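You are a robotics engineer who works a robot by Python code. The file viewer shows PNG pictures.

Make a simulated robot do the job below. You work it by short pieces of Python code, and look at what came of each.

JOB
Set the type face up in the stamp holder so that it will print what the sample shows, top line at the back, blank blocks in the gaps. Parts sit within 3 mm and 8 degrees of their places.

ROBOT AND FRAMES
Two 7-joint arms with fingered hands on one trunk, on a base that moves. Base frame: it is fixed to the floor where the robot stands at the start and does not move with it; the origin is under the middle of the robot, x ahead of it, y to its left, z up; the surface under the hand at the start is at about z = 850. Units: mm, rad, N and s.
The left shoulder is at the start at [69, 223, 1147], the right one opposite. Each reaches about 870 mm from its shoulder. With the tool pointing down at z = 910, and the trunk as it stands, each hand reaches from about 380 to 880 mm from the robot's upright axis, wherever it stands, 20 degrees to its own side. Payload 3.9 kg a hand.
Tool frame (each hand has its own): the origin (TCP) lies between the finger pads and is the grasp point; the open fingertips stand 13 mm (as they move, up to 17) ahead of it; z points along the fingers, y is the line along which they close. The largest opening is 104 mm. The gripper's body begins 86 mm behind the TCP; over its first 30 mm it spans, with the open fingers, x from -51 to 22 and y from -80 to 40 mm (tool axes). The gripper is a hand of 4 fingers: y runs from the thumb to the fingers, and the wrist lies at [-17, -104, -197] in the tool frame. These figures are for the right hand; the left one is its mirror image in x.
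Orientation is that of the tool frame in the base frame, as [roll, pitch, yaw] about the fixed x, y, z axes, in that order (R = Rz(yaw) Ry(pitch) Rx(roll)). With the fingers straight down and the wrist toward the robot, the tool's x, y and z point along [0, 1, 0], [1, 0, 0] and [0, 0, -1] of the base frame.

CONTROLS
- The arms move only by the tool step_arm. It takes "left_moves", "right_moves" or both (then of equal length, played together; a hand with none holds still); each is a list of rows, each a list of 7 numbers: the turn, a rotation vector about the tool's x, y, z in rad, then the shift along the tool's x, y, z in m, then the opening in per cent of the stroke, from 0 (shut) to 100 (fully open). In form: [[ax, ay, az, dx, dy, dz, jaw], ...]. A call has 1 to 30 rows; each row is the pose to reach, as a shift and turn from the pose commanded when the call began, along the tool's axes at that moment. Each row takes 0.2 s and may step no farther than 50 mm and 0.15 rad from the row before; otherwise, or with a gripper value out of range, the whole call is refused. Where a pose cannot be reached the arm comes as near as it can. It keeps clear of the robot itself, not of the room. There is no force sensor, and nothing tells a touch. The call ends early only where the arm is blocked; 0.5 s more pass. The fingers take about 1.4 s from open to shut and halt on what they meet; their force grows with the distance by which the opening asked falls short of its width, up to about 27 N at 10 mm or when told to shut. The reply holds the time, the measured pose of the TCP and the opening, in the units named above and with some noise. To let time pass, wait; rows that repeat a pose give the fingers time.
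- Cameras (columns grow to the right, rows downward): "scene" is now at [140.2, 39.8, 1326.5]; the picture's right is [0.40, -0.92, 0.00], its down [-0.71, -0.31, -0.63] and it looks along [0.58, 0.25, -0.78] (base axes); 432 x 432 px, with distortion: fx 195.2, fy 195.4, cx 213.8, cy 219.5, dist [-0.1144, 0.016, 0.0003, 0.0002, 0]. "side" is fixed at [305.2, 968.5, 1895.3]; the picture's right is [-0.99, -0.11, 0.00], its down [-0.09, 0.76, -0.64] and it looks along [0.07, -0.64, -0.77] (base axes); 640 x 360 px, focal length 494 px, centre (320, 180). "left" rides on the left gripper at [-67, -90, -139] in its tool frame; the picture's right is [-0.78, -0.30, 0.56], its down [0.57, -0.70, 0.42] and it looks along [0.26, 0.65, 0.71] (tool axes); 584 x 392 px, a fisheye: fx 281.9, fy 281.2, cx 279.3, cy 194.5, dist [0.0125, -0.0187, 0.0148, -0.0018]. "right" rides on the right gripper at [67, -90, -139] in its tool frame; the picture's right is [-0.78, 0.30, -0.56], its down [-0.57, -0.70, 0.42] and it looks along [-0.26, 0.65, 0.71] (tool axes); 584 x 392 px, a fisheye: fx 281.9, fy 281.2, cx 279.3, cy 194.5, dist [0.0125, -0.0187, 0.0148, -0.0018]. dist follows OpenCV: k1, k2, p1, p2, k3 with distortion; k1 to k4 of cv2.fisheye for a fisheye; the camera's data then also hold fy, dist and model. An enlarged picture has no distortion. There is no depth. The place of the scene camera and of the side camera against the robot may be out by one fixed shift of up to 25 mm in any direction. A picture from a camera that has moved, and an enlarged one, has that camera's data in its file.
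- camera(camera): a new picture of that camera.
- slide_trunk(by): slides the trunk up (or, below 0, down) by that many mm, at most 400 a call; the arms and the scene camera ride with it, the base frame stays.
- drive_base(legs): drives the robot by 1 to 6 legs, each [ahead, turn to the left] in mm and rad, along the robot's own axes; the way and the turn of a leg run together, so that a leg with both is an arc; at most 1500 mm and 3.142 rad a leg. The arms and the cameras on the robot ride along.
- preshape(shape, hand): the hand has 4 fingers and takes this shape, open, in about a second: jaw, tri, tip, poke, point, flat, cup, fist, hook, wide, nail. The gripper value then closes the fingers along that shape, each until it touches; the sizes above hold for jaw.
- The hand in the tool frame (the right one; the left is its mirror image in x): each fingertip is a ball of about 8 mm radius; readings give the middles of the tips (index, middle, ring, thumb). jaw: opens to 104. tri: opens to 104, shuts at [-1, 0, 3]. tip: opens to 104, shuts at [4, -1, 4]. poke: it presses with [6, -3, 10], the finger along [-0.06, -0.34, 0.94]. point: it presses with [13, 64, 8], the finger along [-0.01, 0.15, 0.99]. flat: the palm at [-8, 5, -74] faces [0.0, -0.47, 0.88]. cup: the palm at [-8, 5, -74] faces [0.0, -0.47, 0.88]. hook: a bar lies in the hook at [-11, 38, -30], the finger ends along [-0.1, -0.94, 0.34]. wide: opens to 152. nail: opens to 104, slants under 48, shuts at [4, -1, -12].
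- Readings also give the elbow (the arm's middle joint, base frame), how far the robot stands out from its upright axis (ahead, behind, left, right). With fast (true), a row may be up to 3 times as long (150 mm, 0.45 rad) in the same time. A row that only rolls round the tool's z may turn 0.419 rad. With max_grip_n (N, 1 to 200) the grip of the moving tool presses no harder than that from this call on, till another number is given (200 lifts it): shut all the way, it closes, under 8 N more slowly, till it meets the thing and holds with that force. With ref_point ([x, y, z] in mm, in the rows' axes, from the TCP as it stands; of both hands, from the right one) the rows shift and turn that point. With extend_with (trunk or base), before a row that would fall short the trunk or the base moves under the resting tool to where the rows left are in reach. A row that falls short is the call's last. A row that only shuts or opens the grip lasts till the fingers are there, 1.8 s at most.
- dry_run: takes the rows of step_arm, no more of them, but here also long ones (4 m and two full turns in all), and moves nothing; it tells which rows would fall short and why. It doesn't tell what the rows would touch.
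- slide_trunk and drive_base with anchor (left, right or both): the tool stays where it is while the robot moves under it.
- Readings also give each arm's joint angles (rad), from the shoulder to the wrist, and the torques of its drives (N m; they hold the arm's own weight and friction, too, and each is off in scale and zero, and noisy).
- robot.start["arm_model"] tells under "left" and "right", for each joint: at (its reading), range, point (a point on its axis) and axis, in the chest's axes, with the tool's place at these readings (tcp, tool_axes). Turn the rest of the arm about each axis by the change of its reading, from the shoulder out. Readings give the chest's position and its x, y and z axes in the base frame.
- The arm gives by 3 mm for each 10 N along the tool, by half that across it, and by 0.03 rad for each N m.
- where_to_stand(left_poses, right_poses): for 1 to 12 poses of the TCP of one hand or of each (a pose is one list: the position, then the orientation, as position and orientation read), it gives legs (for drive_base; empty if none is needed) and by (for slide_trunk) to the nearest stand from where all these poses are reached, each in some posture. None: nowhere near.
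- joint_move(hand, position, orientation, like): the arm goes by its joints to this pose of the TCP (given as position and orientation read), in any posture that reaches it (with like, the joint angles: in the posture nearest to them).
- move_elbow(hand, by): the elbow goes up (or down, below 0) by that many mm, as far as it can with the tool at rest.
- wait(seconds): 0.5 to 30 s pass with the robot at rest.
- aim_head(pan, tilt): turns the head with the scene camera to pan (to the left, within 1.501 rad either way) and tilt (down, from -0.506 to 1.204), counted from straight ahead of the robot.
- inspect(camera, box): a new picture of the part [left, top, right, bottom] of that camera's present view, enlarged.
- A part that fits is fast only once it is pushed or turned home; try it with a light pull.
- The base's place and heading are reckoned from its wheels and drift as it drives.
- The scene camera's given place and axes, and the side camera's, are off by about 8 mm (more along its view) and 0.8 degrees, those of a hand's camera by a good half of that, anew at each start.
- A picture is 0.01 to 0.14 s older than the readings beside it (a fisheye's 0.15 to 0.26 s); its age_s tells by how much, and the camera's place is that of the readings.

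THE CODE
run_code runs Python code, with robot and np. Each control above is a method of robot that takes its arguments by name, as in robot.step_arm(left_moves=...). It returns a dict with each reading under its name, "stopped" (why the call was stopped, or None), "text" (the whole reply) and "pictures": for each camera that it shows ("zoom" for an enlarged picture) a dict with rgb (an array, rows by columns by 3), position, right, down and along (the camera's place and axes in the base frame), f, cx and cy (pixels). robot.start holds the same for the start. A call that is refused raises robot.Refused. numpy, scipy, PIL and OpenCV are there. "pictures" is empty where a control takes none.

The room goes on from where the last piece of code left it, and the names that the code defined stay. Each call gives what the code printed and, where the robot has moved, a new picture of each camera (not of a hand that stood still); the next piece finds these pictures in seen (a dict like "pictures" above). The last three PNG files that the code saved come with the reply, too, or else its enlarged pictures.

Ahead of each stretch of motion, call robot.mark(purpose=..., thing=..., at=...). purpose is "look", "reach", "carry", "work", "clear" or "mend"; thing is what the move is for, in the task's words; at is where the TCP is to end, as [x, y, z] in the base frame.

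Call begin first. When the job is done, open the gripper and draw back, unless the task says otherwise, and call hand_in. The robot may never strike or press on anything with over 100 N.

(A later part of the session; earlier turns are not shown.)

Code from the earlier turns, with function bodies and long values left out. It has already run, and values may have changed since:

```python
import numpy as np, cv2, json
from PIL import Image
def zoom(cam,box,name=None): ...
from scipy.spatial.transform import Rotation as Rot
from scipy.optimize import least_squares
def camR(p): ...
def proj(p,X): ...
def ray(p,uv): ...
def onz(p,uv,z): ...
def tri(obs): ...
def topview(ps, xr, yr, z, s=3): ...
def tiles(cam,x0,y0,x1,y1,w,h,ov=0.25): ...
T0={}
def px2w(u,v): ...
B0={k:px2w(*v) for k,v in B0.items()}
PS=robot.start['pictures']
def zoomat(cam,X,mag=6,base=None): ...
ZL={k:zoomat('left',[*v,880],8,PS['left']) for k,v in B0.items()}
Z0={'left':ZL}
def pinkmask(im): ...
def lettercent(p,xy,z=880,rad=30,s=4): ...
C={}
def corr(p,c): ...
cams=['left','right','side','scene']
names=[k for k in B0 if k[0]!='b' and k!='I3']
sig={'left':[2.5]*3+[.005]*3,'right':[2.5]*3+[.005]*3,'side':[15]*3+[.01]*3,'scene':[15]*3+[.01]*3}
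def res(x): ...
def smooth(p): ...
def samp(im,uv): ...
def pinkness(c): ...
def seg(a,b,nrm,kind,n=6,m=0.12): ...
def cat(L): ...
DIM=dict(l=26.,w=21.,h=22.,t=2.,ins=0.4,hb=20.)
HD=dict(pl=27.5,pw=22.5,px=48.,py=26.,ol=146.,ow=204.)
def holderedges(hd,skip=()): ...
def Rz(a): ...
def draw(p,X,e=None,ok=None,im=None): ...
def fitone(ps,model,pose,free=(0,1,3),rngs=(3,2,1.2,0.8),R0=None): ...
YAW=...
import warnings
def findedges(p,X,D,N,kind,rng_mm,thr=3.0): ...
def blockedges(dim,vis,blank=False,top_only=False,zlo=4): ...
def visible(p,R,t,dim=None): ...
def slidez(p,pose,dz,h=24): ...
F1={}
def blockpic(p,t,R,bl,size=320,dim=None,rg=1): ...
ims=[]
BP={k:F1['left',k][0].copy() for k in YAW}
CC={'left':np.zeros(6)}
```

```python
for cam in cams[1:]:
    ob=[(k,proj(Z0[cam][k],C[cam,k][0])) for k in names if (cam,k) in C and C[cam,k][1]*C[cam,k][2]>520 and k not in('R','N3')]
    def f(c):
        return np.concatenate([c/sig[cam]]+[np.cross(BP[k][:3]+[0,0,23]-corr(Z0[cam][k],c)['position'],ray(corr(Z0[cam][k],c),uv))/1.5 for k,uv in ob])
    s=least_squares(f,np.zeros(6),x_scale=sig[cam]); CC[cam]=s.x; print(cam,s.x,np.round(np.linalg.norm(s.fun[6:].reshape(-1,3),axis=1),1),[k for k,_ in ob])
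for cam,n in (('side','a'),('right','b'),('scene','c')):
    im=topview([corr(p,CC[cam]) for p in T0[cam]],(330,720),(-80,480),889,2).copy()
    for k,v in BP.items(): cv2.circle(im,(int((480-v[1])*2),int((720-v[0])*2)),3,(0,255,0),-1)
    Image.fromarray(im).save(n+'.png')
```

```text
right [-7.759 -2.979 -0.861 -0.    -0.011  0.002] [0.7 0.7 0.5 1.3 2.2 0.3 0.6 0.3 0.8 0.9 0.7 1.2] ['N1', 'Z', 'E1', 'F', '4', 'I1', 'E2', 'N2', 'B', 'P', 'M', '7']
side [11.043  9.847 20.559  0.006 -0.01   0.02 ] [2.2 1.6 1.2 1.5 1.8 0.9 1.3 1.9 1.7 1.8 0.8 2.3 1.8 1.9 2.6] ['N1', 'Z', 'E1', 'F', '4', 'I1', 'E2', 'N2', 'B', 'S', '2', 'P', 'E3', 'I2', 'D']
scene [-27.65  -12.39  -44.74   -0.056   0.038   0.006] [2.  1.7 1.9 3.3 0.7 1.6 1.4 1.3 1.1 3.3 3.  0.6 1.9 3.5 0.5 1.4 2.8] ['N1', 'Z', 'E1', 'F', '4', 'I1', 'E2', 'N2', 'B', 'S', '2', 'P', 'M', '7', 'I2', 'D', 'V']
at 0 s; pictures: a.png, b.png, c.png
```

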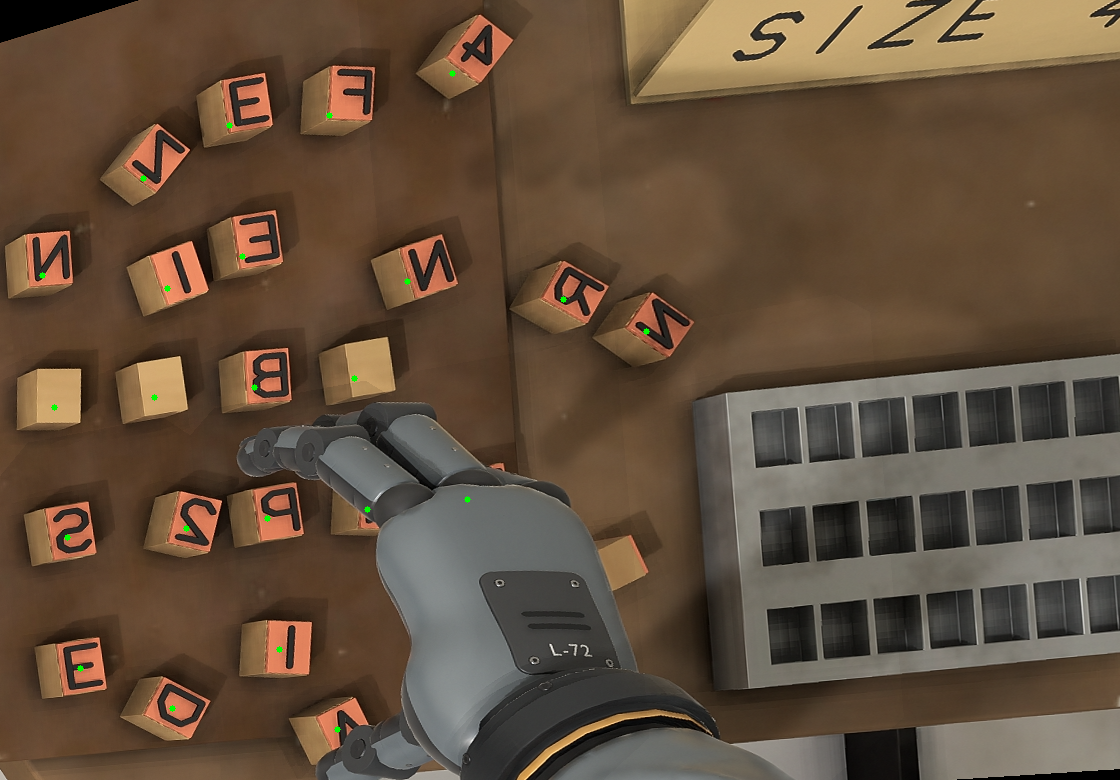

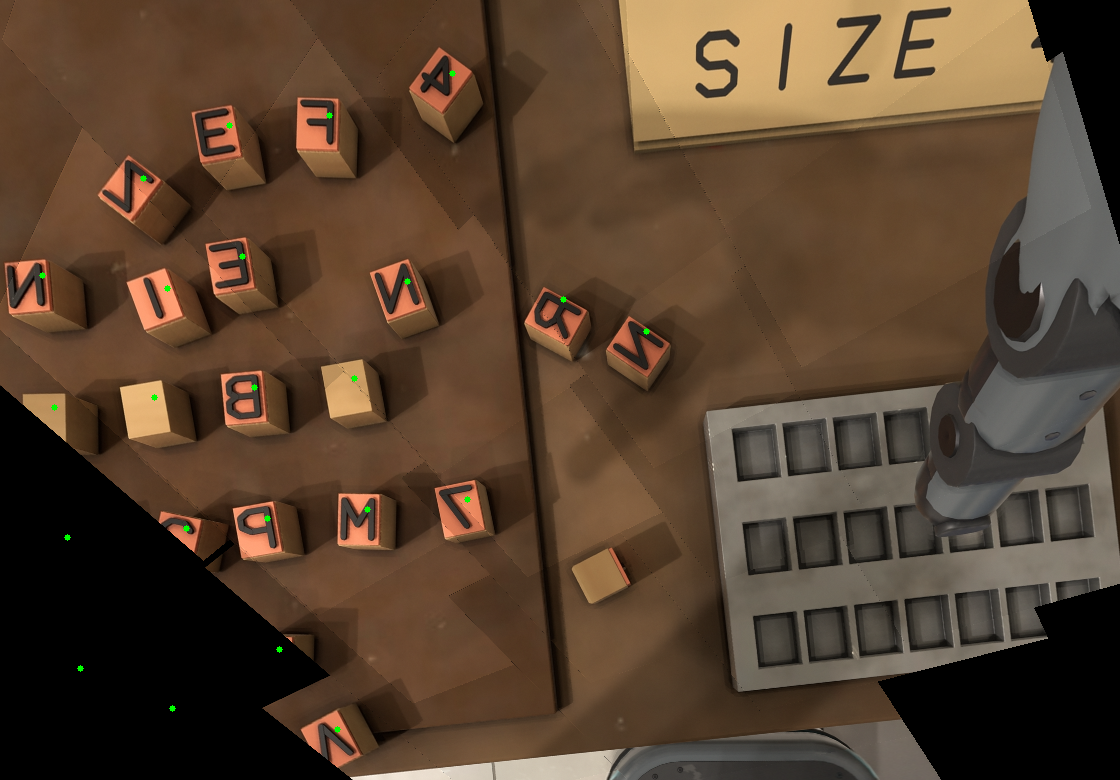

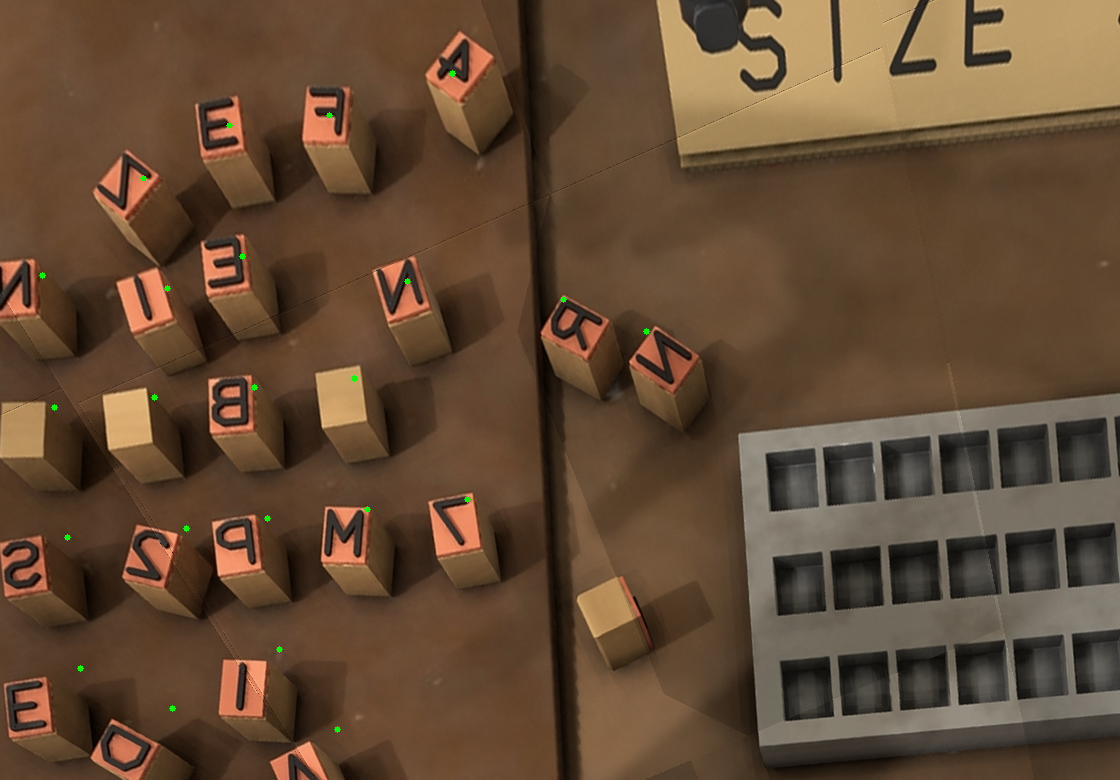

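```python
def lettercent(p,xy,z=880,rad=30,s=4):
    im=topview([p],(xy[0]-rad,xy[0]+rad),(xy[1]-rad,xy[1]+rad),z,s)
    m=pinkmask(im)
    m2=cv2.morphologyEx(m,cv2.MORPH_CLOSE,np.ones((5*s,5*s),np.uint8))
    n,lab,st,ce=cv2.connectedComponentsWithStats(m2)
    best=None
    for i in range(1,n):
        if st[i,4]<250*s*s: continue
        d=np.linalg.norm(ce[i]-rad*s)
        if best is None or d<best[0]: best=(d,i)
    if best is None: return None
    pts=np.argwhere(lab==best[1])[:,::-1].astype(np.float32)
    (cx,cy),(a,b),ang=cv2.minAreaRect(pts)
    return np.array([xy[0]+rad-(cy+.5)/s,xy[1]+rad-(cx+.5)/s,z]),a/s,b/s,ang
C={}
for cam in cams:
    for k,p in Z0[cam].items():
        if k[0]=='b' or k=='I3': continue
        r=lettercent(p,B0[k]+([25,22] if cam=='scene' else [0,0]),rad=34)
        if r and 520<r[1]*r[2]<800: C[cam,k]=r
for cam in cams[1:]:
    ob=[(k,proj(Z0[cam][k],C[cam,k][0])) for k in names if (cam,k) in C and k not in('R','N3')]
    def f(c):
        return np.concatenate([c/sig[cam]]+[np.cross(BP[k][:3]+[0,0,23.5]-corr(Z0[cam][k],c)['position'],ray(corr(Z0[cam][k],c),uv))/0.7 for k,uv in ob])
    s=least_squares(f,np.zeros(6),x_scale=sig[cam]); CC[cam]=s.x; print(cam,s.x,np.round(np.linalg.norm(s.fun[6:].reshape(-1,3),axis=1)*.7,1))
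for cam,n in (('side','a'),('right','b'),('scene','c')):
    im=topview([corr(p,CC[cam]) for p in T0[cam]],(360,570),(-110,230),876,3).copy()
    Image.fromarray(im).save(n+'.png')
```

```text
right [-6.056 -4.122  2.321 -0.004 -0.003  0.006] [0.4 0.3 0.3 0.2 0.5 0.2 0.2 0.2 0.3 0.2 0.3 0.4]
side [-8.786  6.163 50.506 -0.003  0.005  0.001] [0.1 0.1 0.1 0.1 0.2 0.2 0.  0.1 0.1 0.2 0.  0.1 0.2 0.2 0.1]
scene [ 1.663  5.426 29.521 -0.007 -0.003 -0.001] [0.1 0.2 0.1 0.5 0.2 0.1 0.2 0.1 0.3 0.1 0.3 0.1 0.2 0.1 0.2 0.1 0.4 0.5]
at 0 s; pictures: a.png, b.png, c.png
```

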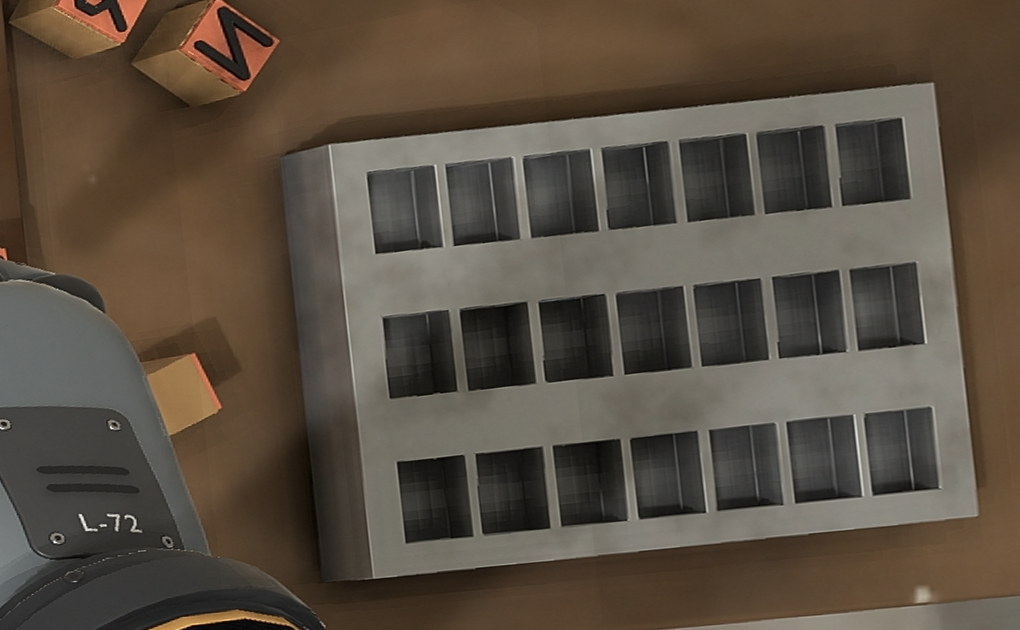

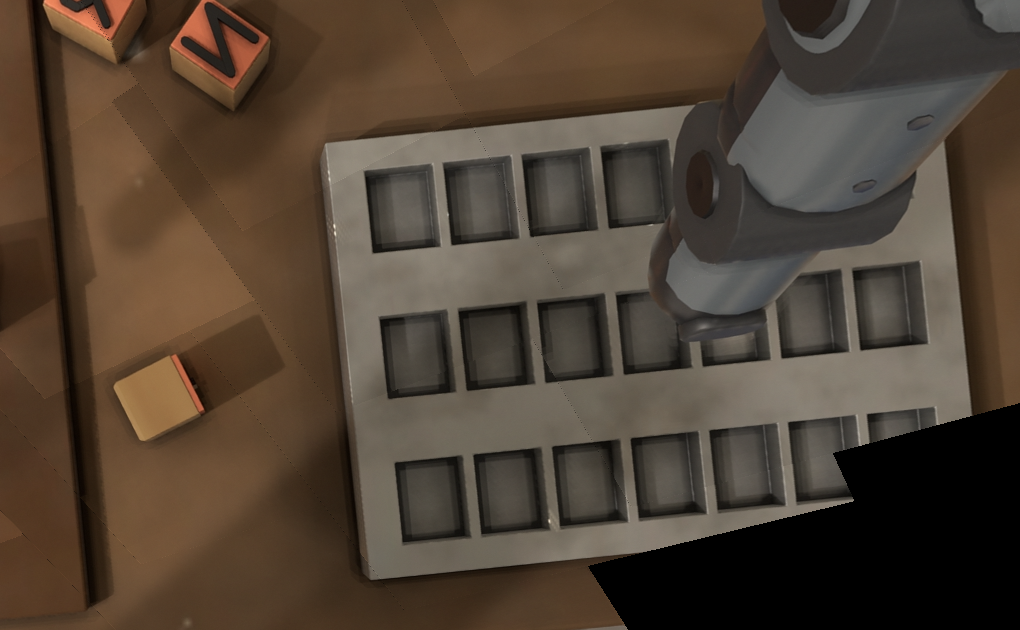

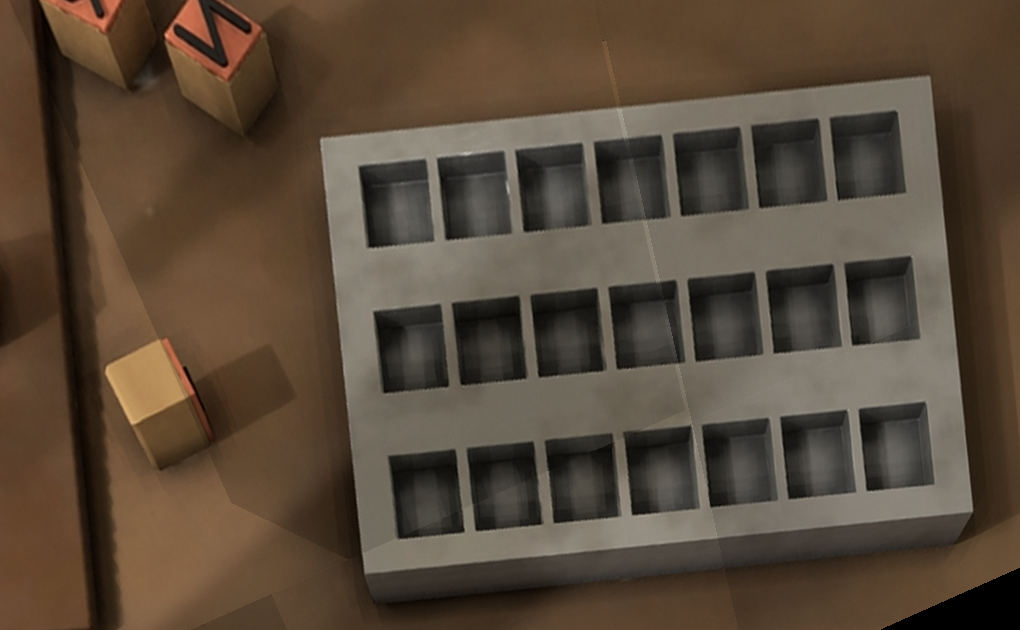

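```python
from scipy.sparse import lil_matrix
# parameters in a flat dict
PAR={}; PRI={}
def setp(n,v,pri=None,sc=1.):
    PAR[n]=float(v)
    if pri is not None: PRI[n]=pri
for cam in cams:
    for i in range(6): setp(f'c_{cam}_{i}',CC[cam][i],(0,sig[cam][i]))
for k,v in BP.items():
    setp(f'x_{k}',v[0]); setp(f'y_{k}',v[1]); setp(f'a_{k}',v[3])
setp('zboard',866); setp('ztable',857)
for k,v in DIM.items(): setp('d_'+k,v if k!='hb' else 22)
for k,v in HD.items(): setp('h_'+k,v)
setp('Hx',460); setp('Hy',12); setp('Hz',877); setp('Ha',np.radians(5.7))
def getc(P,cam): return np.array([P[f'c_{cam}_{i}'] for i in range(6)])
def getdim(P): return {k:P['d_'+k] for k in DIM}
def gethd(P): return {k:P['h_'+k] for k in HD}
def cpic(p,cam,P=None,shot=None):
    P=P or PAR; c=getc(P,cam)
    if shot is not None and f's_{shot}_0' in P: c=c+np.array([P[f's_{shot}_{i}'] for i in range(6)])
    return corr(p,c)
def objpose(P,k):
    if k=='H': return Rz(P['Ha']),np.array([P['Hx'],P['Hy'],P['Hz']])
    return Rz(P['a_'+k]),np.array([P['x_'+k],P['y_'+k],P['ztable'] if k in('R','N3') else P['zboard']])
def objmodel(P,k,extra):
    return holderedges(gethd(P),extra or ()) if k=='H' else blockedges(getdim(P),extra,k[0]=='b')
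OBS=[]   # (cam, shot, picture, object, extra)
for cam in cams:
    for k,p in Z0[cam].items():
        if k=='I3' or (cam=='side' and k in('M','7','V')): continue
        OBS.append((cam,None,p,k,None))
    for p in T0[cam]:
        uv=proj(cpic(p,cam),np.array([[460+a,12+b,877.] for a in(-48,0,48) for b in(-78,-26,26,78)])); H,W=p['rgb'].shape[:2]
        if ((uv[:,0]>0)&(uv[:,0]<W)&(uv[:,1]>0)&(uv[:,1]<H)).sum()>=3: OBS.append((cam,None,p,'H',None))
def BA(OBS,free,rg,verbose=True,fs=None):
    M=[]
    for cam,shot,p,k,ex in OBS:
        q=cpic(p,cam,shot=shot); R,t=objpose(PAR,k)
        if k!='H': ex=visible(q,R,t)
        X,D,N,K=objmodel(PAR,k,ex); ok,e,n,sc=findedges(q,X@R.T+t,D@R.T,N@R.T,K,rg,4)
        if ok.sum()>=(14 if k!='H' else 20): M.append((cam,shot,p,k,ex,ok,e[ok],n[ok],sc[ok]))
    free=[n for n in PAR if free(n)]; idx={n:i for i,n in enumerate(free)}
    def rone(P,m):
        cam,shot,p,k,ex,ok,e,n,sc=m
        R,t=objpose(P,k); key=(k if k=='H' else k[0]=='b',str(ex),tuple(getdim(P).values()) if k!='H' else tuple(gethd(P).values()))
        if key not in cache: cache[key]=objmodel(P,k,ex)[0]
        return ((proj(cpic(p,cam,P,shot),cache[key][ok]@R.T+t)-e)*n).sum(1)/sc
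    def deps(m):
        cam,shot,p,k=m[:4]
        d=[f'c_{cam}_{i}' for i in range(6)]+[f's_{shot}_{i}' for i in range(6)]
        d+=['Hx','Hy','Hz','Ha']+['h_'+a for a in HD] if k=='H' else ['x_'+k,'y_'+k,'a_'+k,'ztable','zboard']+['d_'+a for a in DIM]
        return [a for a in d if a in idx]
    cache={}; fs=fs or max(0.12,rg/5)
    for it in range(4):
        A=np.zeros((len(free),)*2); b=np.zeros(len(free)); allr={}
        for m in M:
            r=rone(PAR,m); dn=deps(m); allr.setdefault((m[0],m[1]),[]).append(r)
            if not dn: continue
            J=[]
            for a in dn:
                P=dict(PAR); P[a]+=1e-5; J.append((rone(P,m)-r)/1e-5)
            J=np.array(J).T; w=1/(1+(r/fs)**2)/0.5**2; ii=[idx[a] for a in dn]
            A[np.ix_(ii,ii)]+=J.T@(J*w[:,None]); b[ii]+=J.T@(w*r)
        for a in free:
            if a in PRI: A[idx[a],idx[a]]+=1/PRI[a][1]**2; b[idx[a]]+=(PAR[a]-PRI[a][0])/PRI[a][1]**2
            else: A[idx[a],idx[a]]+=1e-4
        dx=np.linalg.solve(A,-b)
        for a in free: PAR[a]+=dx[idx[a]]
    global SD; SD=dict(zip(free,np.sqrt(np.diag(np.linalg.inv(A)))))
    if verbose: print(rg,{k:(round(float(np.median(np.abs(np.concatenate(v)))),3),len(np.concatenate(v))) for k,v in allr.items()})
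def show(*pre): print({k:(round(v,4 if abs(v)<.2 else 2),round(float(SD.get(k,0)),3)) for k,v in ((k,float(v)) for k,v in PAR.items()) if k.startswith(pre)})
for rg in(3,2): BA(OBS,lambda n:n[0]=='H' or n[:2] in('x_','y_') or n=='ztable',rg)
for rg in(1.5,1,0.7): BA(OBS,lambda n:n!='d_h',rg)
show('c_');show('d_','z');show('h_','H')
```

```text
3 {('left', None): (0.271, 1855), ('right', None): (0.385, 1288), ('side', None): (0.17, 1551), ('scene', None): (0.382, 1925)}
2 {('left', None): (0.259, 1862), ('right', None): (0.392, 1287), ('side', None): (0.182, 1553), ('scene', None): (0.336, 1894)}
1.5 {('left', None): (0.073, 1861), ('right', None): (0.068, 1254), ('side', None): (0.086, 1551), ('scene', None): (0.076, 1877)}
1 {('left', None): (0.067, 1859), ('right', None): (0.062, 1269), ('side', None): (0.087, 1552), ('scene', None): (0.074, 1882)}
0.7 {('left', None): (0.065, 1861), ('right', None): (0.061, 1266), ('side', None): (0.089, 1552), ('scene', None): (0.074, 1883)}
{'c_left_0': (-1.78, 1.917), 'c_left_1': (0.92, 2.028), 'c_left_2': (-4.76, 1.769), 'c_left_3': (-0.0017, 0.002), 'c_left_4': (0.0002, 0.001), 'c_left_5': (-0.0006, 0.002), 'c_right_0': (-0.52, 2.023), 'c_right_1': (-0.67, 1.833), 'c_right_2': (3.81, 1.976), 'c_right_3': (-0.0025, 0.002), 'c_right_4': (-0.003, 0.002), 'c_right_5': (0.0063, 0.002), 'c_side_0': (-7.4, 2.8), 'c_side_1': (9.64, 2.25), 'c_side_2': (23.75, 8.994), 'c_side_3': (-0.0004, 0.001), 'c_side_4': (0.0043, 0.002), 'c_side_5': (-0.0001, 0.002), 'c_scene_0': (10.22, 2.415), 'c_scene_1': (11.72, 2.599), 'c_scene_2': (18.61, 2.791), 'c_scene_3': (-0.0082, 0.001), 'c_scene_4': (-0.0061, 0.002), 'c_scene_5': (-0.0024, 0.002)}
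{'zboard': (857.7, 4.016), 'ztable': (848.6, 4.097), 'd_l': (26.8, 0.262), 'd_w': (21.78, 0.214), 'd_h': (22.0, 0.0), 'd_t': (2.4, 0.108), 'd_ins': (0.41, 0.029), 'd_hb': (21.65, 0.094)}
{'h_pl': (28.3, 0.276), 'h_pw': (23.24, 0.228), 'h_px': (49.9, 0.483), 'h_py': (26.92, 0.261), 'h_ol': (149.57, 1.449), 'h_ow': (209.4, 2.029), 'Hx': (461.47, 2.204), 'Hy': (2.74, 3.226), 'Hz': (869.22, 4.108), 'Ha': (0.1036, 0.003)}
at 0 s; pictures: none, as the robot has not moved
```

```python
def planeview(p,O,U,V,ur,vr,s=12):
    u=np.arange(ur[0],ur[1],1/s); v=np.arange(vr[1],vr[0],-1/s)
    P=np.asarray(O)+u[None,:,None]*np.asarray(U)+v[:,None,None]*np.asarray(V)
    uv=proj(p,P).astype(np.float32); im=cv2.remap(p['rgb'],uv[...,0]-.5,uv[...,1]-.5,cv2.INTER_CUBIC)
    return im
def ruled(im,ur,vr,s=12,gain=1.):
    im=np.clip(im.astype(float)*gain,0,255).astype(np.uint8)
    for v in range(int(np.ceil(vr[0])),int(vr[1])+1):
        y=int((vr[1]-v)*s); cv2.line(im,(0,y),(14 if v%5==0 else 6,y),(0,255,0),1)
        if v%5==0: cv2.putText(im,str(v),(16,y+4),0,0.4,(0,255,0),1)
    for u in range(int(np.ceil(ur[0])),int(ur[1])+1):
        x=int((u-ur[0])*s); cv2.line(im,(x,0),(x,14 if u%5==0 else 6),(0,255,0),1)
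        if u%5==0: cv2.putText(im,str(u),(x-6,26),0,0.4,(0,255,0),1)
    return im
RH,tH=objpose(PAR,'H')
def pocket(i,j,P=None):  # i row from the back, j from the right (print order)
    P=P or PAR; R,t=objpose(P,'H'); return t+R@np.array([(1-i)*P['h_px'],(j-3)*P['h_py'],0])
ims=[]
ur,vr=(-18,18),(-26,6)
p=cpic(zoomat('scene',pocket(0,5),6,PS['scene']),'scene'); ims.append(ruled(planeview(p,pocket(0,5)+RH[:,0]*PAR['h_pl']/2,-RH[:,1],[0,0,1],ur,vr),ur,vr,gain=2))
p=cpic(zoomat('left',pocket(0,6),8,PS['left']),'left'); ims.append(ruled(planeview(p,pocket(0,6)-RH[:,1]*PAR['h_pw']/2,-RH[:,0],[0,0,1],ur,vr),ur,vr,gain=2))
p=cpic(zoomat('scene',tH-RH[:,0]*75,6,PS['scene']),'scene'); ims.append(ruled(planeview(p,tH-RH[:,0]*PAR['h_ol']/2,-RH[:,1],[0,0,1],ur,vr),ur,vr,gain=2))
row2=[]
for cam,k in (('left','F'),('scene','N2'),('left','b3')):
    R,t=objpose(PAR,k); vr2=(-5,27); row2.append(ruled(planeview(cpic(Z0[cam][k],cam),t-R[:,0]*PAR['d_l']/2,-R[:,1],[0,0,1],ur,vr2),ur,vr2,gain=1.8))
Image.fromarray(np.vstack([np.hstack(ims),np.hstack(row2)])).save('a.png')
ims=[]
for cam in('left','right','scene'):
    p=cpic(zoomat(cam,[440,172,870],8,PS[cam]),cam); Z0[cam]['I3']=p
    ims.append(ruled(planeview(p,[440,170,PAR['ztable']+26.8],[0,-1,0],[1,0,0],(-24,24),(-24,24),10),(-24,24),(-24,24),10))
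Image.fromarray(np.hstack(ims)).save('b.png')
```

```text
at 0 s; pictures: a.png, b.png
```

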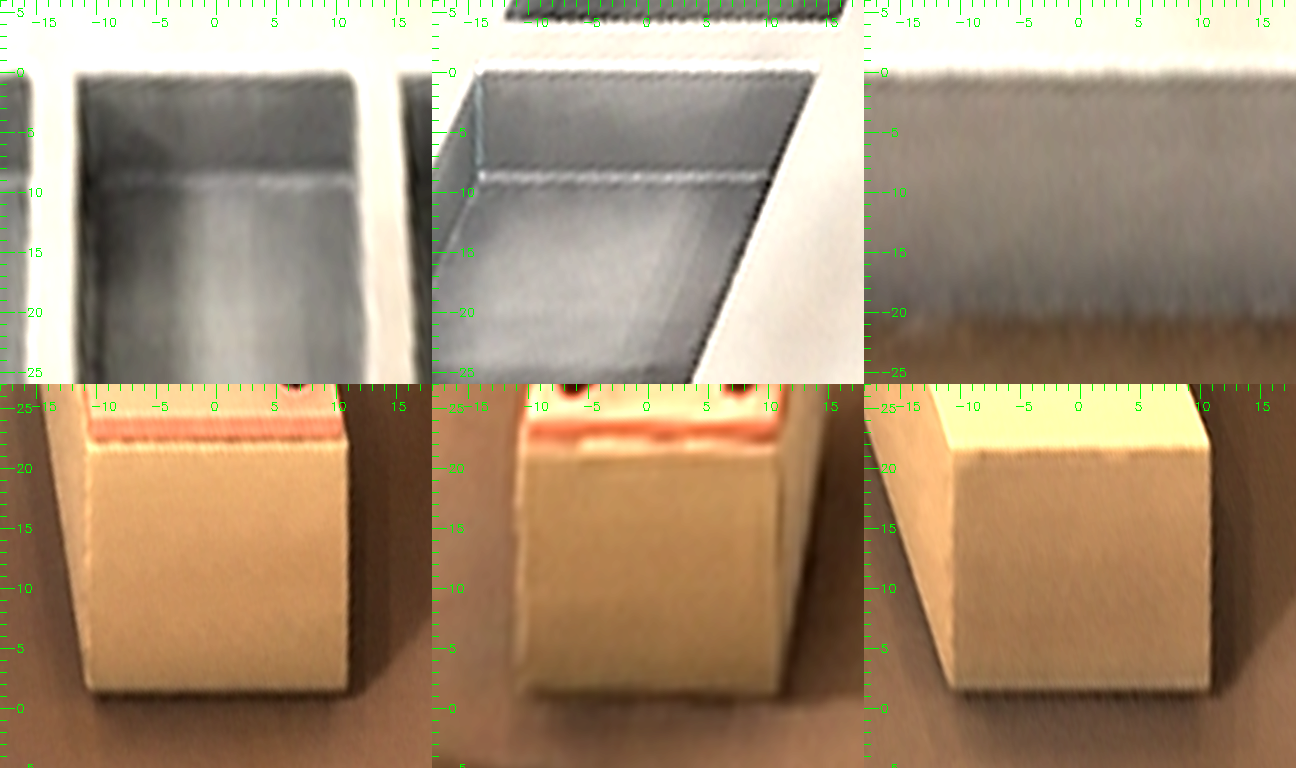

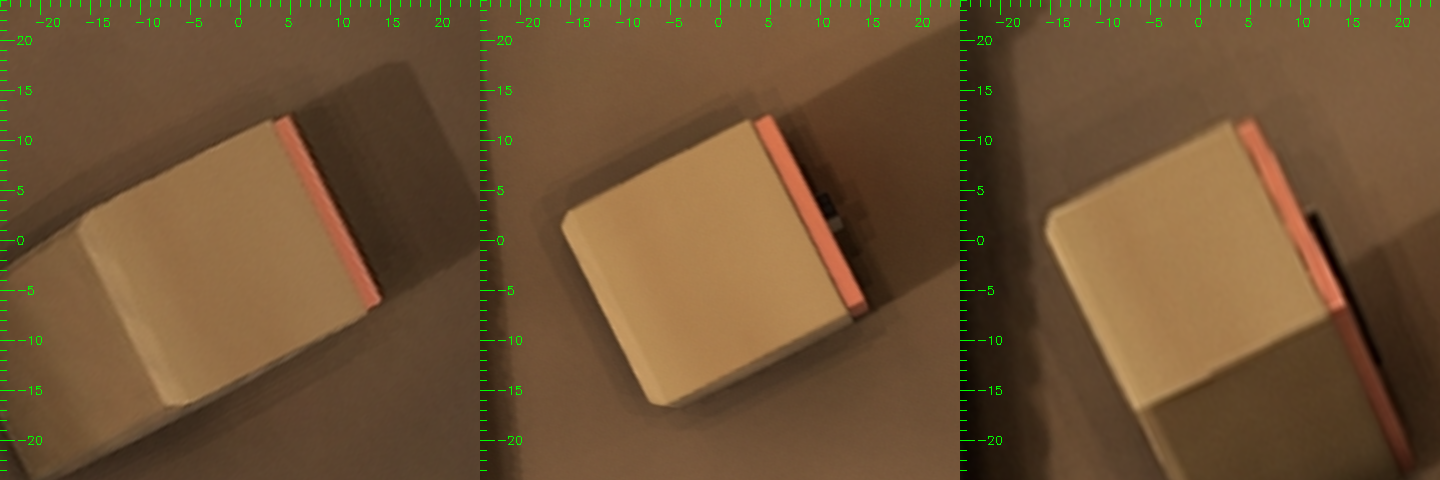

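```python
AM=robot.start['arm_model']
def rodr(a,t):
    K=np.array([[0,-a[2],a[1]],[a[2],0,-a[0]],[-a[1],a[0],0]]); return np.eye(3)+np.sin(t)*K+(1-np.cos(t))*K@K
class Arm:
    def __init__(s,h):
        m=AM[h]; s.h=h; s.q0=np.array(m['at']); s.rng=np.array(m['range']); s.P=np.array(m['point']); s.A=np.array(m['axis']); s.A/=np.linalg.norm(s.A,axis=1,keepdims=True)
        s.tcp=np.array(m['tcp']); s.R=Rot.from_matrix(np.array(m['tool_axes']).T).as_matrix()
    def fk(s,q):
        R=np.eye(3); t=np.zeros(3); P=[];A=[]
        for i in range(7):
            P.append(R@s.P[i]+t); A.append(R@s.A[i])
            Ri=rodr(s.A[i],q[i]-s.q0[i]); t=t+R@(s.P[i]-Ri@s.P[i]); R=R@Ri
        return R@s.tcp+t,R@s.R,np.array(P),np.array(A)
    def ik(s,p,R,q,chest,n=60,center=0.1):
        q=np.array(q,float); mid=s.rng.mean(1); half=(s.rng[:,1]-s.rng[:,0])/2; p=np.asarray(p)-chest
        for it in range(n):
            t,Rt,P,A=s.fk(q); e=np.r_[(p-t)/300,Rot.from_matrix(R@Rt.T).as_rotvec()]
            J=np.r_[np.cross(A,t-P).T/300,A.T]
            Ji=J.T@np.linalg.inv(J@J.T+1e-3*np.eye(6)); u=(q-mid)/half
            dq=Ji@e+(np.eye(7)-Ji@J)@(-center*u**5*4/half)*(it<n-6)
            dq*=min(1,0.3/max(np.abs(dq).max(),1e-9)); q=np.clip(q+dq,s.rng[:,0]+.01,s.rng[:,1]-.01)
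        t,Rt,P,A=s.fk(q); err=np.linalg.norm(p-t)+300*np.linalg.norm(Rot.from_matrix(R@Rt.T).as_rotvec())
        return q,err,np.minimum(q-s.rng[:,0],s.rng[:,1]-q),P+chest
AL,AR=Arm('left'),Arm('right')
RD=np.array([[0,1,0],[1,0,0],[0,0,-1.]]).T
def Rtool(yaw,ty=0,tx=0): return Rz(np.radians(yaw))@RD@Rot.from_euler('y',np.radians(ty)).as_matrix()@Rot.from_euler('x',np.radians(tx)).as_matrix()
import time; t0=time.time()
for dz in(0,120):
  chest=np.array([0,0,1147.+dz]); print('trunk',dz)
  for nm,p in (('H0',[510,0,885]),('H2',[410,0,885]),('H2R',[420,-80,885]),('E1',[665,363,880]),('E3',[388,440,880]),('V',[356,308,880])):
    q=AL.q0
    for a in np.linspace(0,1,8)[1:]: q,err,mg,P=AL.ik((1-a)*np.array([389,465,1117.+dz])+a*np.array(p),Rtool(0),q,chest,15)
    out={}
    for sg in(1,-1):
        qq=q
        for yaw in range(0,241,15):
            qq,err,mg,P=AL.ik(p,Rtool(sg*yaw),qq,chest,20)
            if err>2: break
            out[sg*yaw]=mg.min()
    print(nm,min(out),max(out),np.round(q,2),[(k,round(float(out[k]),2)) for k in sorted(out) if k%45==0])
print(time.time()-t0)
```

```text
trunk 0
Traceback (most recent call last):
  File "code16", line 41, in <module>
    print(nm,min(out),max(out),np.round(q,2),[(k,round(float(out[k]),2)) for k in sorted(out) if k%45==0])
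             ~~~^^^^^
ValueError: min() iterable argument is empty
at 0 s; pictures: none, as the robot has not moved
```

```python
def _ik(s,p,R,q,chest,n=40,center=0.05):
    q=np.array(q,float); mid=s.rng.mean(1); half=(s.rng[:,1]-s.rng[:,0])/2; p=np.asarray(p)-chest
    lo,hi=s.rng[:,0]+.02,s.rng[:,1]-.02
    for it in range(n+12):
        t,Rt,P,A=s.fk(q); e=np.r_[(p-t)/300,Rot.from_matrix(R@Rt.T).as_rotvec()]
        if it>=n and np.abs(e).max()<2e-4: break
        J=np.r_[np.cross(A,t-P).T/300,A.T]; u=(q-mid)/half; g=-center*u**5*4/half*(it<n)
        act=np.ones(7)
        for _ in range(3):
            Ja=J*act; Ji=Ja.T@np.linalg.inv(Ja@Ja.T+1e-4*np.eye(6))
            dq=Ji@e+(np.eye(7)-Ji@Ja)@(g*act)
            bad=((q<=lo+1e-6)&(dq<0))|((q>=hi-1e-6)&(dq>0))
            if not bad.any(): break
            act[bad]=0
        dq*=min(1,0.25/max(np.abs(dq).max(),1e-9)); q=np.clip(q+dq,lo,hi)
    t,Rt,P,A=s.fk(q); err=np.linalg.norm(p-t)+300*np.linalg.norm(Rot.from_matrix(R@Rt.T).as_rotvec())
    return q,err,np.minimum(q-s.rng[:,0],s.rng[:,1]-q),P+chest
Arm.ik=_ik
t0=time.time()
for dz in(0,120):
  chest=np.array([0,0,1147.+dz]); print('trunk',dz)
  for nm,p in (('H0',[510,0,885]),('H2',[410,0,885]),('H2R',[420,-80,885]),('E1',[665,363,880]),('E3',[388,440,880]),('V',[356,308,880])):
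    q=AL.q0
    for a in np.linspace(0,1,10)[1:]: q,err,mg,P=AL.ik((1-a)*np.array([389,465,1117.+dz])+a*np.array(p),Rtool(0),q,chest,10)
    out={}; print(nm,round(err,1),np.round(q,2),P[3].round())
    for sg in(1,-1):
        qq=q
        for yaw in range(0,241,15):
            qq,err,mg,P=AL.ik(p,Rtool(sg*yaw),qq,chest,10)
            if err>2: break
            out[sg*yaw]=mg.min()
    if out: print('   ',min(out),max(out),[(k,round(float(out[k]),2)) for k in sorted(out) if k%45==0])
print(time.time()-t0)
```

```text
trunk 0
H0 133.7 [-1.13  2.55  0.98  2.37  0.78 -0.82  1.92] [ 239.  400. 1288.]
H2 113.1 [-1.13  2.55  0.99  2.49  0.8  -0.89  1.98] [ 239.  399. 1288.]
H2R 192.1 [-1.13  2.55  1.08  2.49  0.85 -0.85  1.98] [ 239.  398. 1290.]
E1 0.0 [ 0.61  1.14 -0.62  1.64  0.93 -1.02  0.58] [ 219.  462. 1062.]
    -75 120 [(-45, 0.9), (0, 0.87), (45, 0.54), (90, 0.12)]
E3 0.0 [-0.59  0.81  0.48  2.4   0.9  -1.23  0.19] [-56. 433. 986.]
    -195 120 [(-180, 0.07), (-135, 0.18), (-90, 0.4), (-45, 0.38), (0, 0.12), (45, 0.07), (90, 0.08)]
V 56.6 [-1.13  1.66  0.43  2.49  0.42 -0.65  1.28] [  18.  505. 1199.]
trunk 120
H0 210.1 [-1.13  2.55  0.71  2.35  0.44 -0.65  2.14] [ 238.  405. 1402.]
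H2 188.2 [-1.13  2.55  0.65  2.49  0.33 -0.74  2.24] [ 238.  406. 1400.]
H2R 262.2 [-1.13  2.55  0.76  2.49  0.44 -0.7   2.2 ] [ 238.  404. 1403.]
E1 0.0 [ 0.49  0.92 -0.63  1.44  0.73 -0.85  0.52] [ 216.  430. 1119.]
    -60 105 [(-45, 1.04), (0, 1.07), (45, 0.7), (90, 0.33)]
E3 0.0 [-0.56  0.63  0.24  2.2   0.67 -1.02  0.05] [ -61.  389. 1065.]
    -210 225 [(-180, 0.24), (-135, 0.29), (-90, 0.51), (-45, 0.53), (0, 0.32), (45, 0.33), (90, 0.29), (135, 0.05), (180, 0.08), (225, 0.15)]
V 0.0 [-0.66  1.49 -0.33  2.4  -0.03 -0.69  1.4 ] [   8.  507. 1245.]
    -240 120 [(-225, 0.35), (-180, 0.39), (-135, 0.65), (-90, 0.67), (-45, 0.34), (0, 0.12), (45, 0.1), (90, 0.06)]
1.7185561656951904
at 0 s; pictures: none, as the robot has not moved
```

```python
rs=np.random.RandomState(0)
def allik(A,p,R,chest,n=24):
    S=[]
    for i in range(n):
        q=A.rng[:,0]+rs.rand(7)*(A.rng[:,1]-A.rng[:,0])
        q,err,mg,P=A.ik(p,R,q,chest,40,0.03)
        if err<1 and not any(np.abs(q-s[0]).max()<0.5 for s in S): S.append((q,mg.min(),P[3]))
    return sorted(S,key=lambda s:-s[1])
for dz in(0,120):
  chest=np.array([0,0,1147.+dz]); print('trunk',dz)
  for nm,p in (('H0',[510,0,885]),('H2R',[420,-80,885]),('E1',[665,363,880]),('V',[356,308,880])):
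    for q,m,e in allik(AL,p,Rtool(6),chest)[:5]: print('  ',nm,np.round(q,2),round(m,2),e.round())
r=robot.where_to_stand(left_poses=[[510,0,885,np.pi,0,1.67],[420,-80,885,np.pi,0,1.67],[665,363,880,np.pi,0,1.67],[356,308,880,np.pi,0,1.67]]); print(r['text'])
```

```text
trunk 0
   H0 [ 1.67  0.79 -1.63  1.87 -2.11  1.25 -1.45] 0.64 [ 358.  314. 1225.]
   H0 [ 1.06  0.71 -1.    1.91 -2.49  1.61 -1.8 ] 0.37 [ 335.  343. 1068.]
   H0 [ 2.31  0.46 -2.3   1.82 -1.7   0.68 -1.19] 0.27 [ 311.  183. 1360.]
   H0 [ 0.31 -0.09 -0.66  1.92 -0.37 -1.76  0.73] 0.25 [178. 173. 880.]
   H0 [ 0.26 -0.15 -0.32  2.06  2.79  1.74 -2.79] 0.08 [169. 166. 879.]
   H2R [ 1.83  0.5  -1.66  1.9  -2.02  1.37 -1.14] 0.61 [ 370.  221. 1248.]
   H2R [ 2.22  0.41 -2.07  2.24  1.12 -1.05  2.52] 0.27 [ 327.  170. 1336.]
   H2R [ 1.27  0.48 -1.21  1.95 -2.43  1.76 -1.46] 0.25 [ 369.  265. 1096.]
   H2R [ 0.18 -0.21 -0.96  1.93 -0.58 -1.85  0.88] 0.16 [134. 136. 877.]
   H2R [ 0.25 -0.13 -0.67  2.13  2.69  1.91 -2.52] 0.1 [160. 163. 876.]
   E1 [ 0.63  1.16 -0.68  1.66  0.86 -1.04  0.74] 0.85 [ 221.  463. 1068.]
   E1 [ 0.65  0.06  0.42  1.5  -0.06 -1.47 -0.15] 0.46 [275. 229. 934.]
   E1 [ 1.65  1.36 -2.11  1.7   1.08 -0.5   1.19] 0.45 [ 255.  445. 1237.]
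   E1 [ 1.84 -0.08  2.28  1.33 -1.22 -0.86 -1.01] 0.29 [ 362.  117. 1198.]
   E1 [ 0.6   1.05 -0.36  1.34 -2.18  1.09 -2.86] 0.14 [ 227.  452. 1049.]
   V [-0.87  1.3   0.63  2.46 -2.18  1.   -2.42] 0.05 [ -37.  495. 1124.]
trunk 120
   H0 [ 1.42  0.67 -1.93  1.97  0.55 -1.21  2.13] 0.55 [ 365.  307. 1256.]
   H0 [ 0.66  0.53 -1.22  1.88  0.14 -1.5   1.5 ] 0.51 [ 266.  325. 1071.]
   H0 [ 0.08 -0.13 -0.66  1.73 -0.5  -1.39  0.75] 0.27 [115. 167. 985.]
   H2R [ 1.39  0.41 -1.89  2.01  0.59 -1.47  2.28] 0.5 [ 374.  240. 1226.]
   H2R [ 1.27  0.41 -1.53  1.79 -2.52  1.51 -1.28] 0.34 [ 368.  245. 1201.]
   H2R [ 0.04 -0.08 -1.    1.77 -0.59 -1.54  1.03] 0.32 [ 96. 173. 982.]
   H2R [ 0.59  0.3  -1.34  1.9  -0.02 -1.71  1.6 ] 0.3 [ 249.  264. 1036.]
   H2R [-0.06 -0.14 -0.69  1.98  2.58  1.5  -2.52] 0.26 [ 76. 163. 983.]
   E1 [ 0.76  1.14 -1.15  1.49  0.76 -0.68  0.98] 1.03 [ 238.  454. 1191.]
   E1 [ 0.39  0.46 -0.11  1.39  0.34 -1.1   0.26] 0.87 [ 213.  339. 1040.]
   E1 [ 1.29  1.16 -1.86  1.15 -1.56  0.36 -2.61] 0.39 [ 289.  430. 1277.]
   E1 [ 0.65 -0.11  0.65  1.3  -0.19 -1.16 -0.33] 0.29 [ 265.  188. 1048.]
   E1 [ 1.44 -0.22  2.22  1.46  2.53  0.87  1.73] 0.19 [ 349.  116. 1198.]
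   V [-0.67  0.72  0.21  2.31 -2.57  0.99 -2.83] 0.17 [ -82.  405. 1094.]
   V [ 2.75  2.11  2.4   2.31 -0.29 -0.71  1.84] 0.16 [  64.  502. 1300.]
   V [ 0.91  1.83 -2.05  2.41 -0.34 -0.73  2.07] 0.1 [ 108.  506. 1327.]
   V [ 0.19  1.82 -1.27  2.42 -0.25 -0.73  1.98] 0.09 [  90.  509. 1313.]
   V [ 0.91  1.83 -1.61  2.41 -2.83  0.73 -1.51] 0.04 [ 118.  503. 1334.]
legs: []
by: 0.0
at 0 s; pictures: scene, side
```

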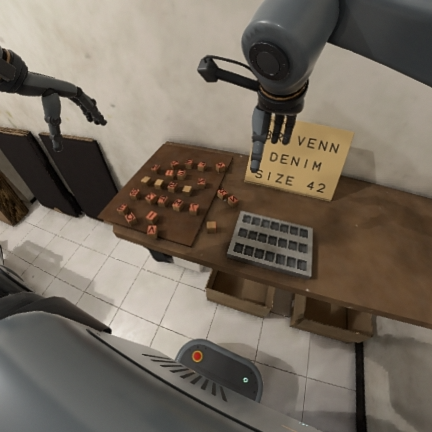

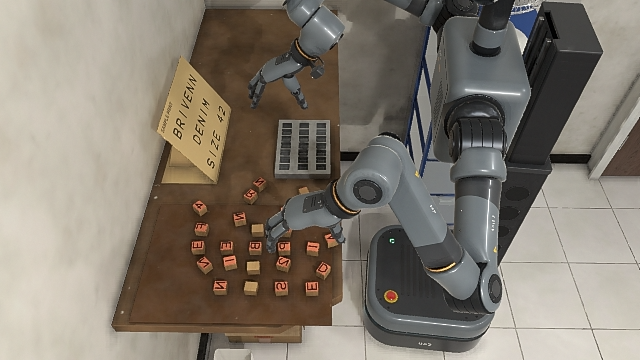

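```python
from scipy.spatial.transform import Slerp
HY=np.degrees(PAR['Ha'])
def bpos(k): return objpose(PAR,k)[1]
def track(A,q,a,b,chest,Rb=np.eye(3),n=None,center=0.05):
    # a,b: (pos,yaw,ty)
    n=n or int(max(np.linalg.norm(np.subtract(b[0],a[0]))/50,abs(b[1]-a[1])/12,abs(b[2]-a[2])/12,1))+1
    mm=9; em=0
    for s in np.linspace(0,1,n+1)[1:]:
        p=(1-s)*np.array(a[0])+s*np.array(b[0]); R=Rtool((1-s)*a[1]+s*b[1],(1-s)*a[2]+s*b[2])
        q,err,mg,P=A.ik(Rb.T@(p-chest)+chest,Rb.T@R,q,chest,6,center); mm=min(mm,mg.min()); em=max(em,err)
    return q,(mm if em<2 else -em/100)
tests={'H00':(pocket(0,0),HY,0),'H06':(pocket(0,6),HY,0),'H20':(pocket(2,0),HY,0),'H26':(pocket(2,6),HY,0),
 'Z':(bpos('Z'),-38,0),'4':(bpos('4'),-37,0),'N1':(bpos('N1'),4,0),'R':(bpos('R'),61,0),'D':(bpos('D'),63,0),'I2':(bpos('I2'),-2,0),'S':(bpos('S'),10,0),
 'E1':(bpos('E1'),10,0),'E1r':(bpos('E1'),-170,0),'E3r':(bpos('E3'),-170,0),'Vr':(bpos('V'),-153,0),'H12r':(pocket(1,2),HY-180,0),'H23r':(pocket(2,3),HY-180,0),'H03r':(pocket(0,3),HY-180,0),
 'I3a':([438,171,850],27,45),'I3b':([438,171,850],27,-45),'I3pa':(pocket(2,1),HY+90,45),'I3pb':(pocket(2,1),HY+90,-45),'I3ma':(pocket(2,1),HY-90,45),'I3mb':(pocket(2,1),HY-90,-45)}
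print(Rtool(27,45)[:,2])
print('            ',' '.join(f'{k:>5}' for k in tests))
for back in(0,70,140):
  for dz in(60,140,220):
    chest=np.array([-back,0,1147.+dz]); home=([500,180,930],5,0)
    q,err,mg,P=AL.ik(home[0],Rtool(5),[1.0,.8,-1.4,1.8,.6,-1.,1.5],chest)
    out=[]
    for k,(p,yaw,ty) in tests.items():
        out.append(track(AL,q,home,([p[0],p[1],885],yaw,ty),chest)[1])
    print(f'{back:5d} {dz:5d} ',' '.join(f'{v:5.2f}' for v in out))
```

```text
[-0.321  0.63  -0.707]
               H00   H06   H20   H26     Z     4    N1     R     D    I2     S    E1   E1r   E3r    Vr  H12r  H23r  H03r   I3a   I3b  I3pa  I3pb  I3ma  I3mb
    0    60   0.18  0.17  0.12  0.04  0.21  0.27  0.18  0.20  0.02  0.02  0.10  0.22 -0.92  0.11  0.09  0.13  0.12  0.14  0.06  0.07  0.02 -0.65  0.12  0.12
    0   140   0.33  0.33  0.29  0.23  0.36  0.42  0.34  0.30  0.14  0.21  0.27  0.37 -1.19  0.27  0.25  0.29  0.28  0.29  0.04  0.26 -0.10  0.04  0.28  0.28
    0   220   0.54  0.55  0.50  0.47  0.14  0.02  0.55  0.43  0.39  0.44  0.48  0.58 -1.91  0.26  0.19  0.04  0.04 -0.17  0.03  0.46 -0.60 -0.27  0.49  0.10
   70    60   0.41  0.41  0.36  0.22  0.46  0.52  0.42  0.33  0.14  0.20  0.33  0.47 -1.90  0.19  0.31  0.23  0.33 -0.12  0.06  0.27 -1.58  0.03  0.33  0.35
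   70   140   0.56  0.56  0.50  0.41 -0.12 -0.07  0.57  0.42  0.32  0.38  0.49  0.61 -2.14  0.31  0.46  0.26  0.41 -0.34  0.03  0.46 -0.86  0.03  0.50  0.50
   70   220   0.59  0.77  0.66  0.64 -0.51 -0.79  0.77  0.58  0.56  0.61  0.69  0.64 -2.82  0.07  0.06 -0.64  0.04 -1.09  0.15  0.68 -1.19 -0.32  0.70 -0.38
  140    60   0.69  0.68  0.56  0.43 -0.64 -0.71  0.70  0.47  0.37  0.39  0.59  0.44 -2.91  0.11  0.28 -0.53  0.19 -0.99  0.10  0.48 -1.40  0.04  0.56 -0.21
  140   140   0.61  0.82  0.65  0.61 -1.00 -1.28  0.76  0.60  0.54  0.57  0.74 -0.60 -3.09  0.14  0.38 -0.78 -0.09 -1.23  0.18  0.68 -1.68  0.02  0.73 -0.60
  140   220   0.41  0.96  0.60  0.84 -1.43 -1.82 -0.56  0.35  0.70  0.81  0.95 -1.00 -3.31 -0.46  0.06 -1.13 -0.44 -1.57  0.33  0.90 -1.90 -0.45  0.90 -0.98
at 0 s; pictures: none, as the robot has not moved
```

```python
ST=robot.start
def toolpose(r,h='left'): return np.array(r[h+'_position'],float),Rot.from_euler('xyz',r[h+'_orientation']).as_matrix()
TIPS=[]
def tipshots(r,h='left',which=(0,3),mag=6):
    p,R=toolpose(r,h); b=robot.camera(camera=h)['pictures'][h]; out=[]
    for i in which:
        X=p+R@np.array(r[h+'_fingertips'][i]); z=zoomat(h,X,mag,b); out.append((z,X,i)); 
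    return out
def tippic(z,X,cam='left'):
    q=cpic(z,cam); im=z['rgb'].copy(); d=X-q['position']; d/=np.linalg.norm(d); a=np.cross(d,[0,0,1]); a/=np.linalg.norm(a); b=np.cross(d,a)
    th=np.linspace(0,2*np.pi,40)[:,None]; return draw(q,X+8*(np.cos(th)*a+np.sin(th)*b),im=np.clip(im*1.6,0,255).astype(np.uint8))
t1=tipshots(ST)
robot.mark(purpose='reach',thing='type block N',at=[585,272,875])
r=robot.preshape(shape='tip',hand='left'); print(r['text'])
t2=tipshots(r)
Image.fromarray(np.vstack([np.hstack([tippic(z,X) for z,X,i in t]) for t in(t1,t2)])).save('a.png')
```

```text
time: 0.9
left_position: [388.8, 465.0, 1117.4]
left_orientation: [3.141, 0.0, 1.57]
left_finger_gap: 98.1
left_shape: tip
left_fingertips: [[-12.2, 58.3, 2.9], [11.1, -4.0, -41.3], [30.1, -7.8, -48.7], [0.7, -59.4, 1.2]]
left_joint angles: [-0.072, 1.082, 0.895, 2.267, 1.37, -1.885, 0.293]
left_joint torques: [7.12, 13.87, 2.26, -0.06, -0.8, 0.91, -0.07]
left_elbow: [74.7, 486.3, 1030.1]
right_position: [506.1, 83.8, 1091.4]
right_orientation: [3.14, 0.0, 1.57]
right_finger_gap: 103.7
right_shape: jaw
right_fingertips: [[12.4, 59.4, 2.6], [-10.7, 59.3, 3.9], [-35.1, 58.7, -0.3], [0.7, -60.3, 0.7]]
right_joint angles: [1.756, 0.668, -1.14, 1.649, -1.911, 1.609, -1.817]
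right_joint torques: [11.41, 4.3, 10.32, -1.1, 0.01, -0.14, -0.06]
right_elbow: [363.5, -266.7, 1252.9]
trunk travel left (down, up): [-600.0, 340.0]
robot x, y, heading: [-2.3, 0.9, -0.002]
stands out: [583.0, 235.0, 559.0, 334.0]
chest position: [-0.1, -0.3, 1147.1]
chest axes: [[1.0, 0.0, -0.0001], [0.0, 1.0, -0.0002], [0.0001, 0.0002, 1.0]]
head pan, tilt: [0.415, 0.89]
at 1 s; pictures: scene, left, side, a.png
```

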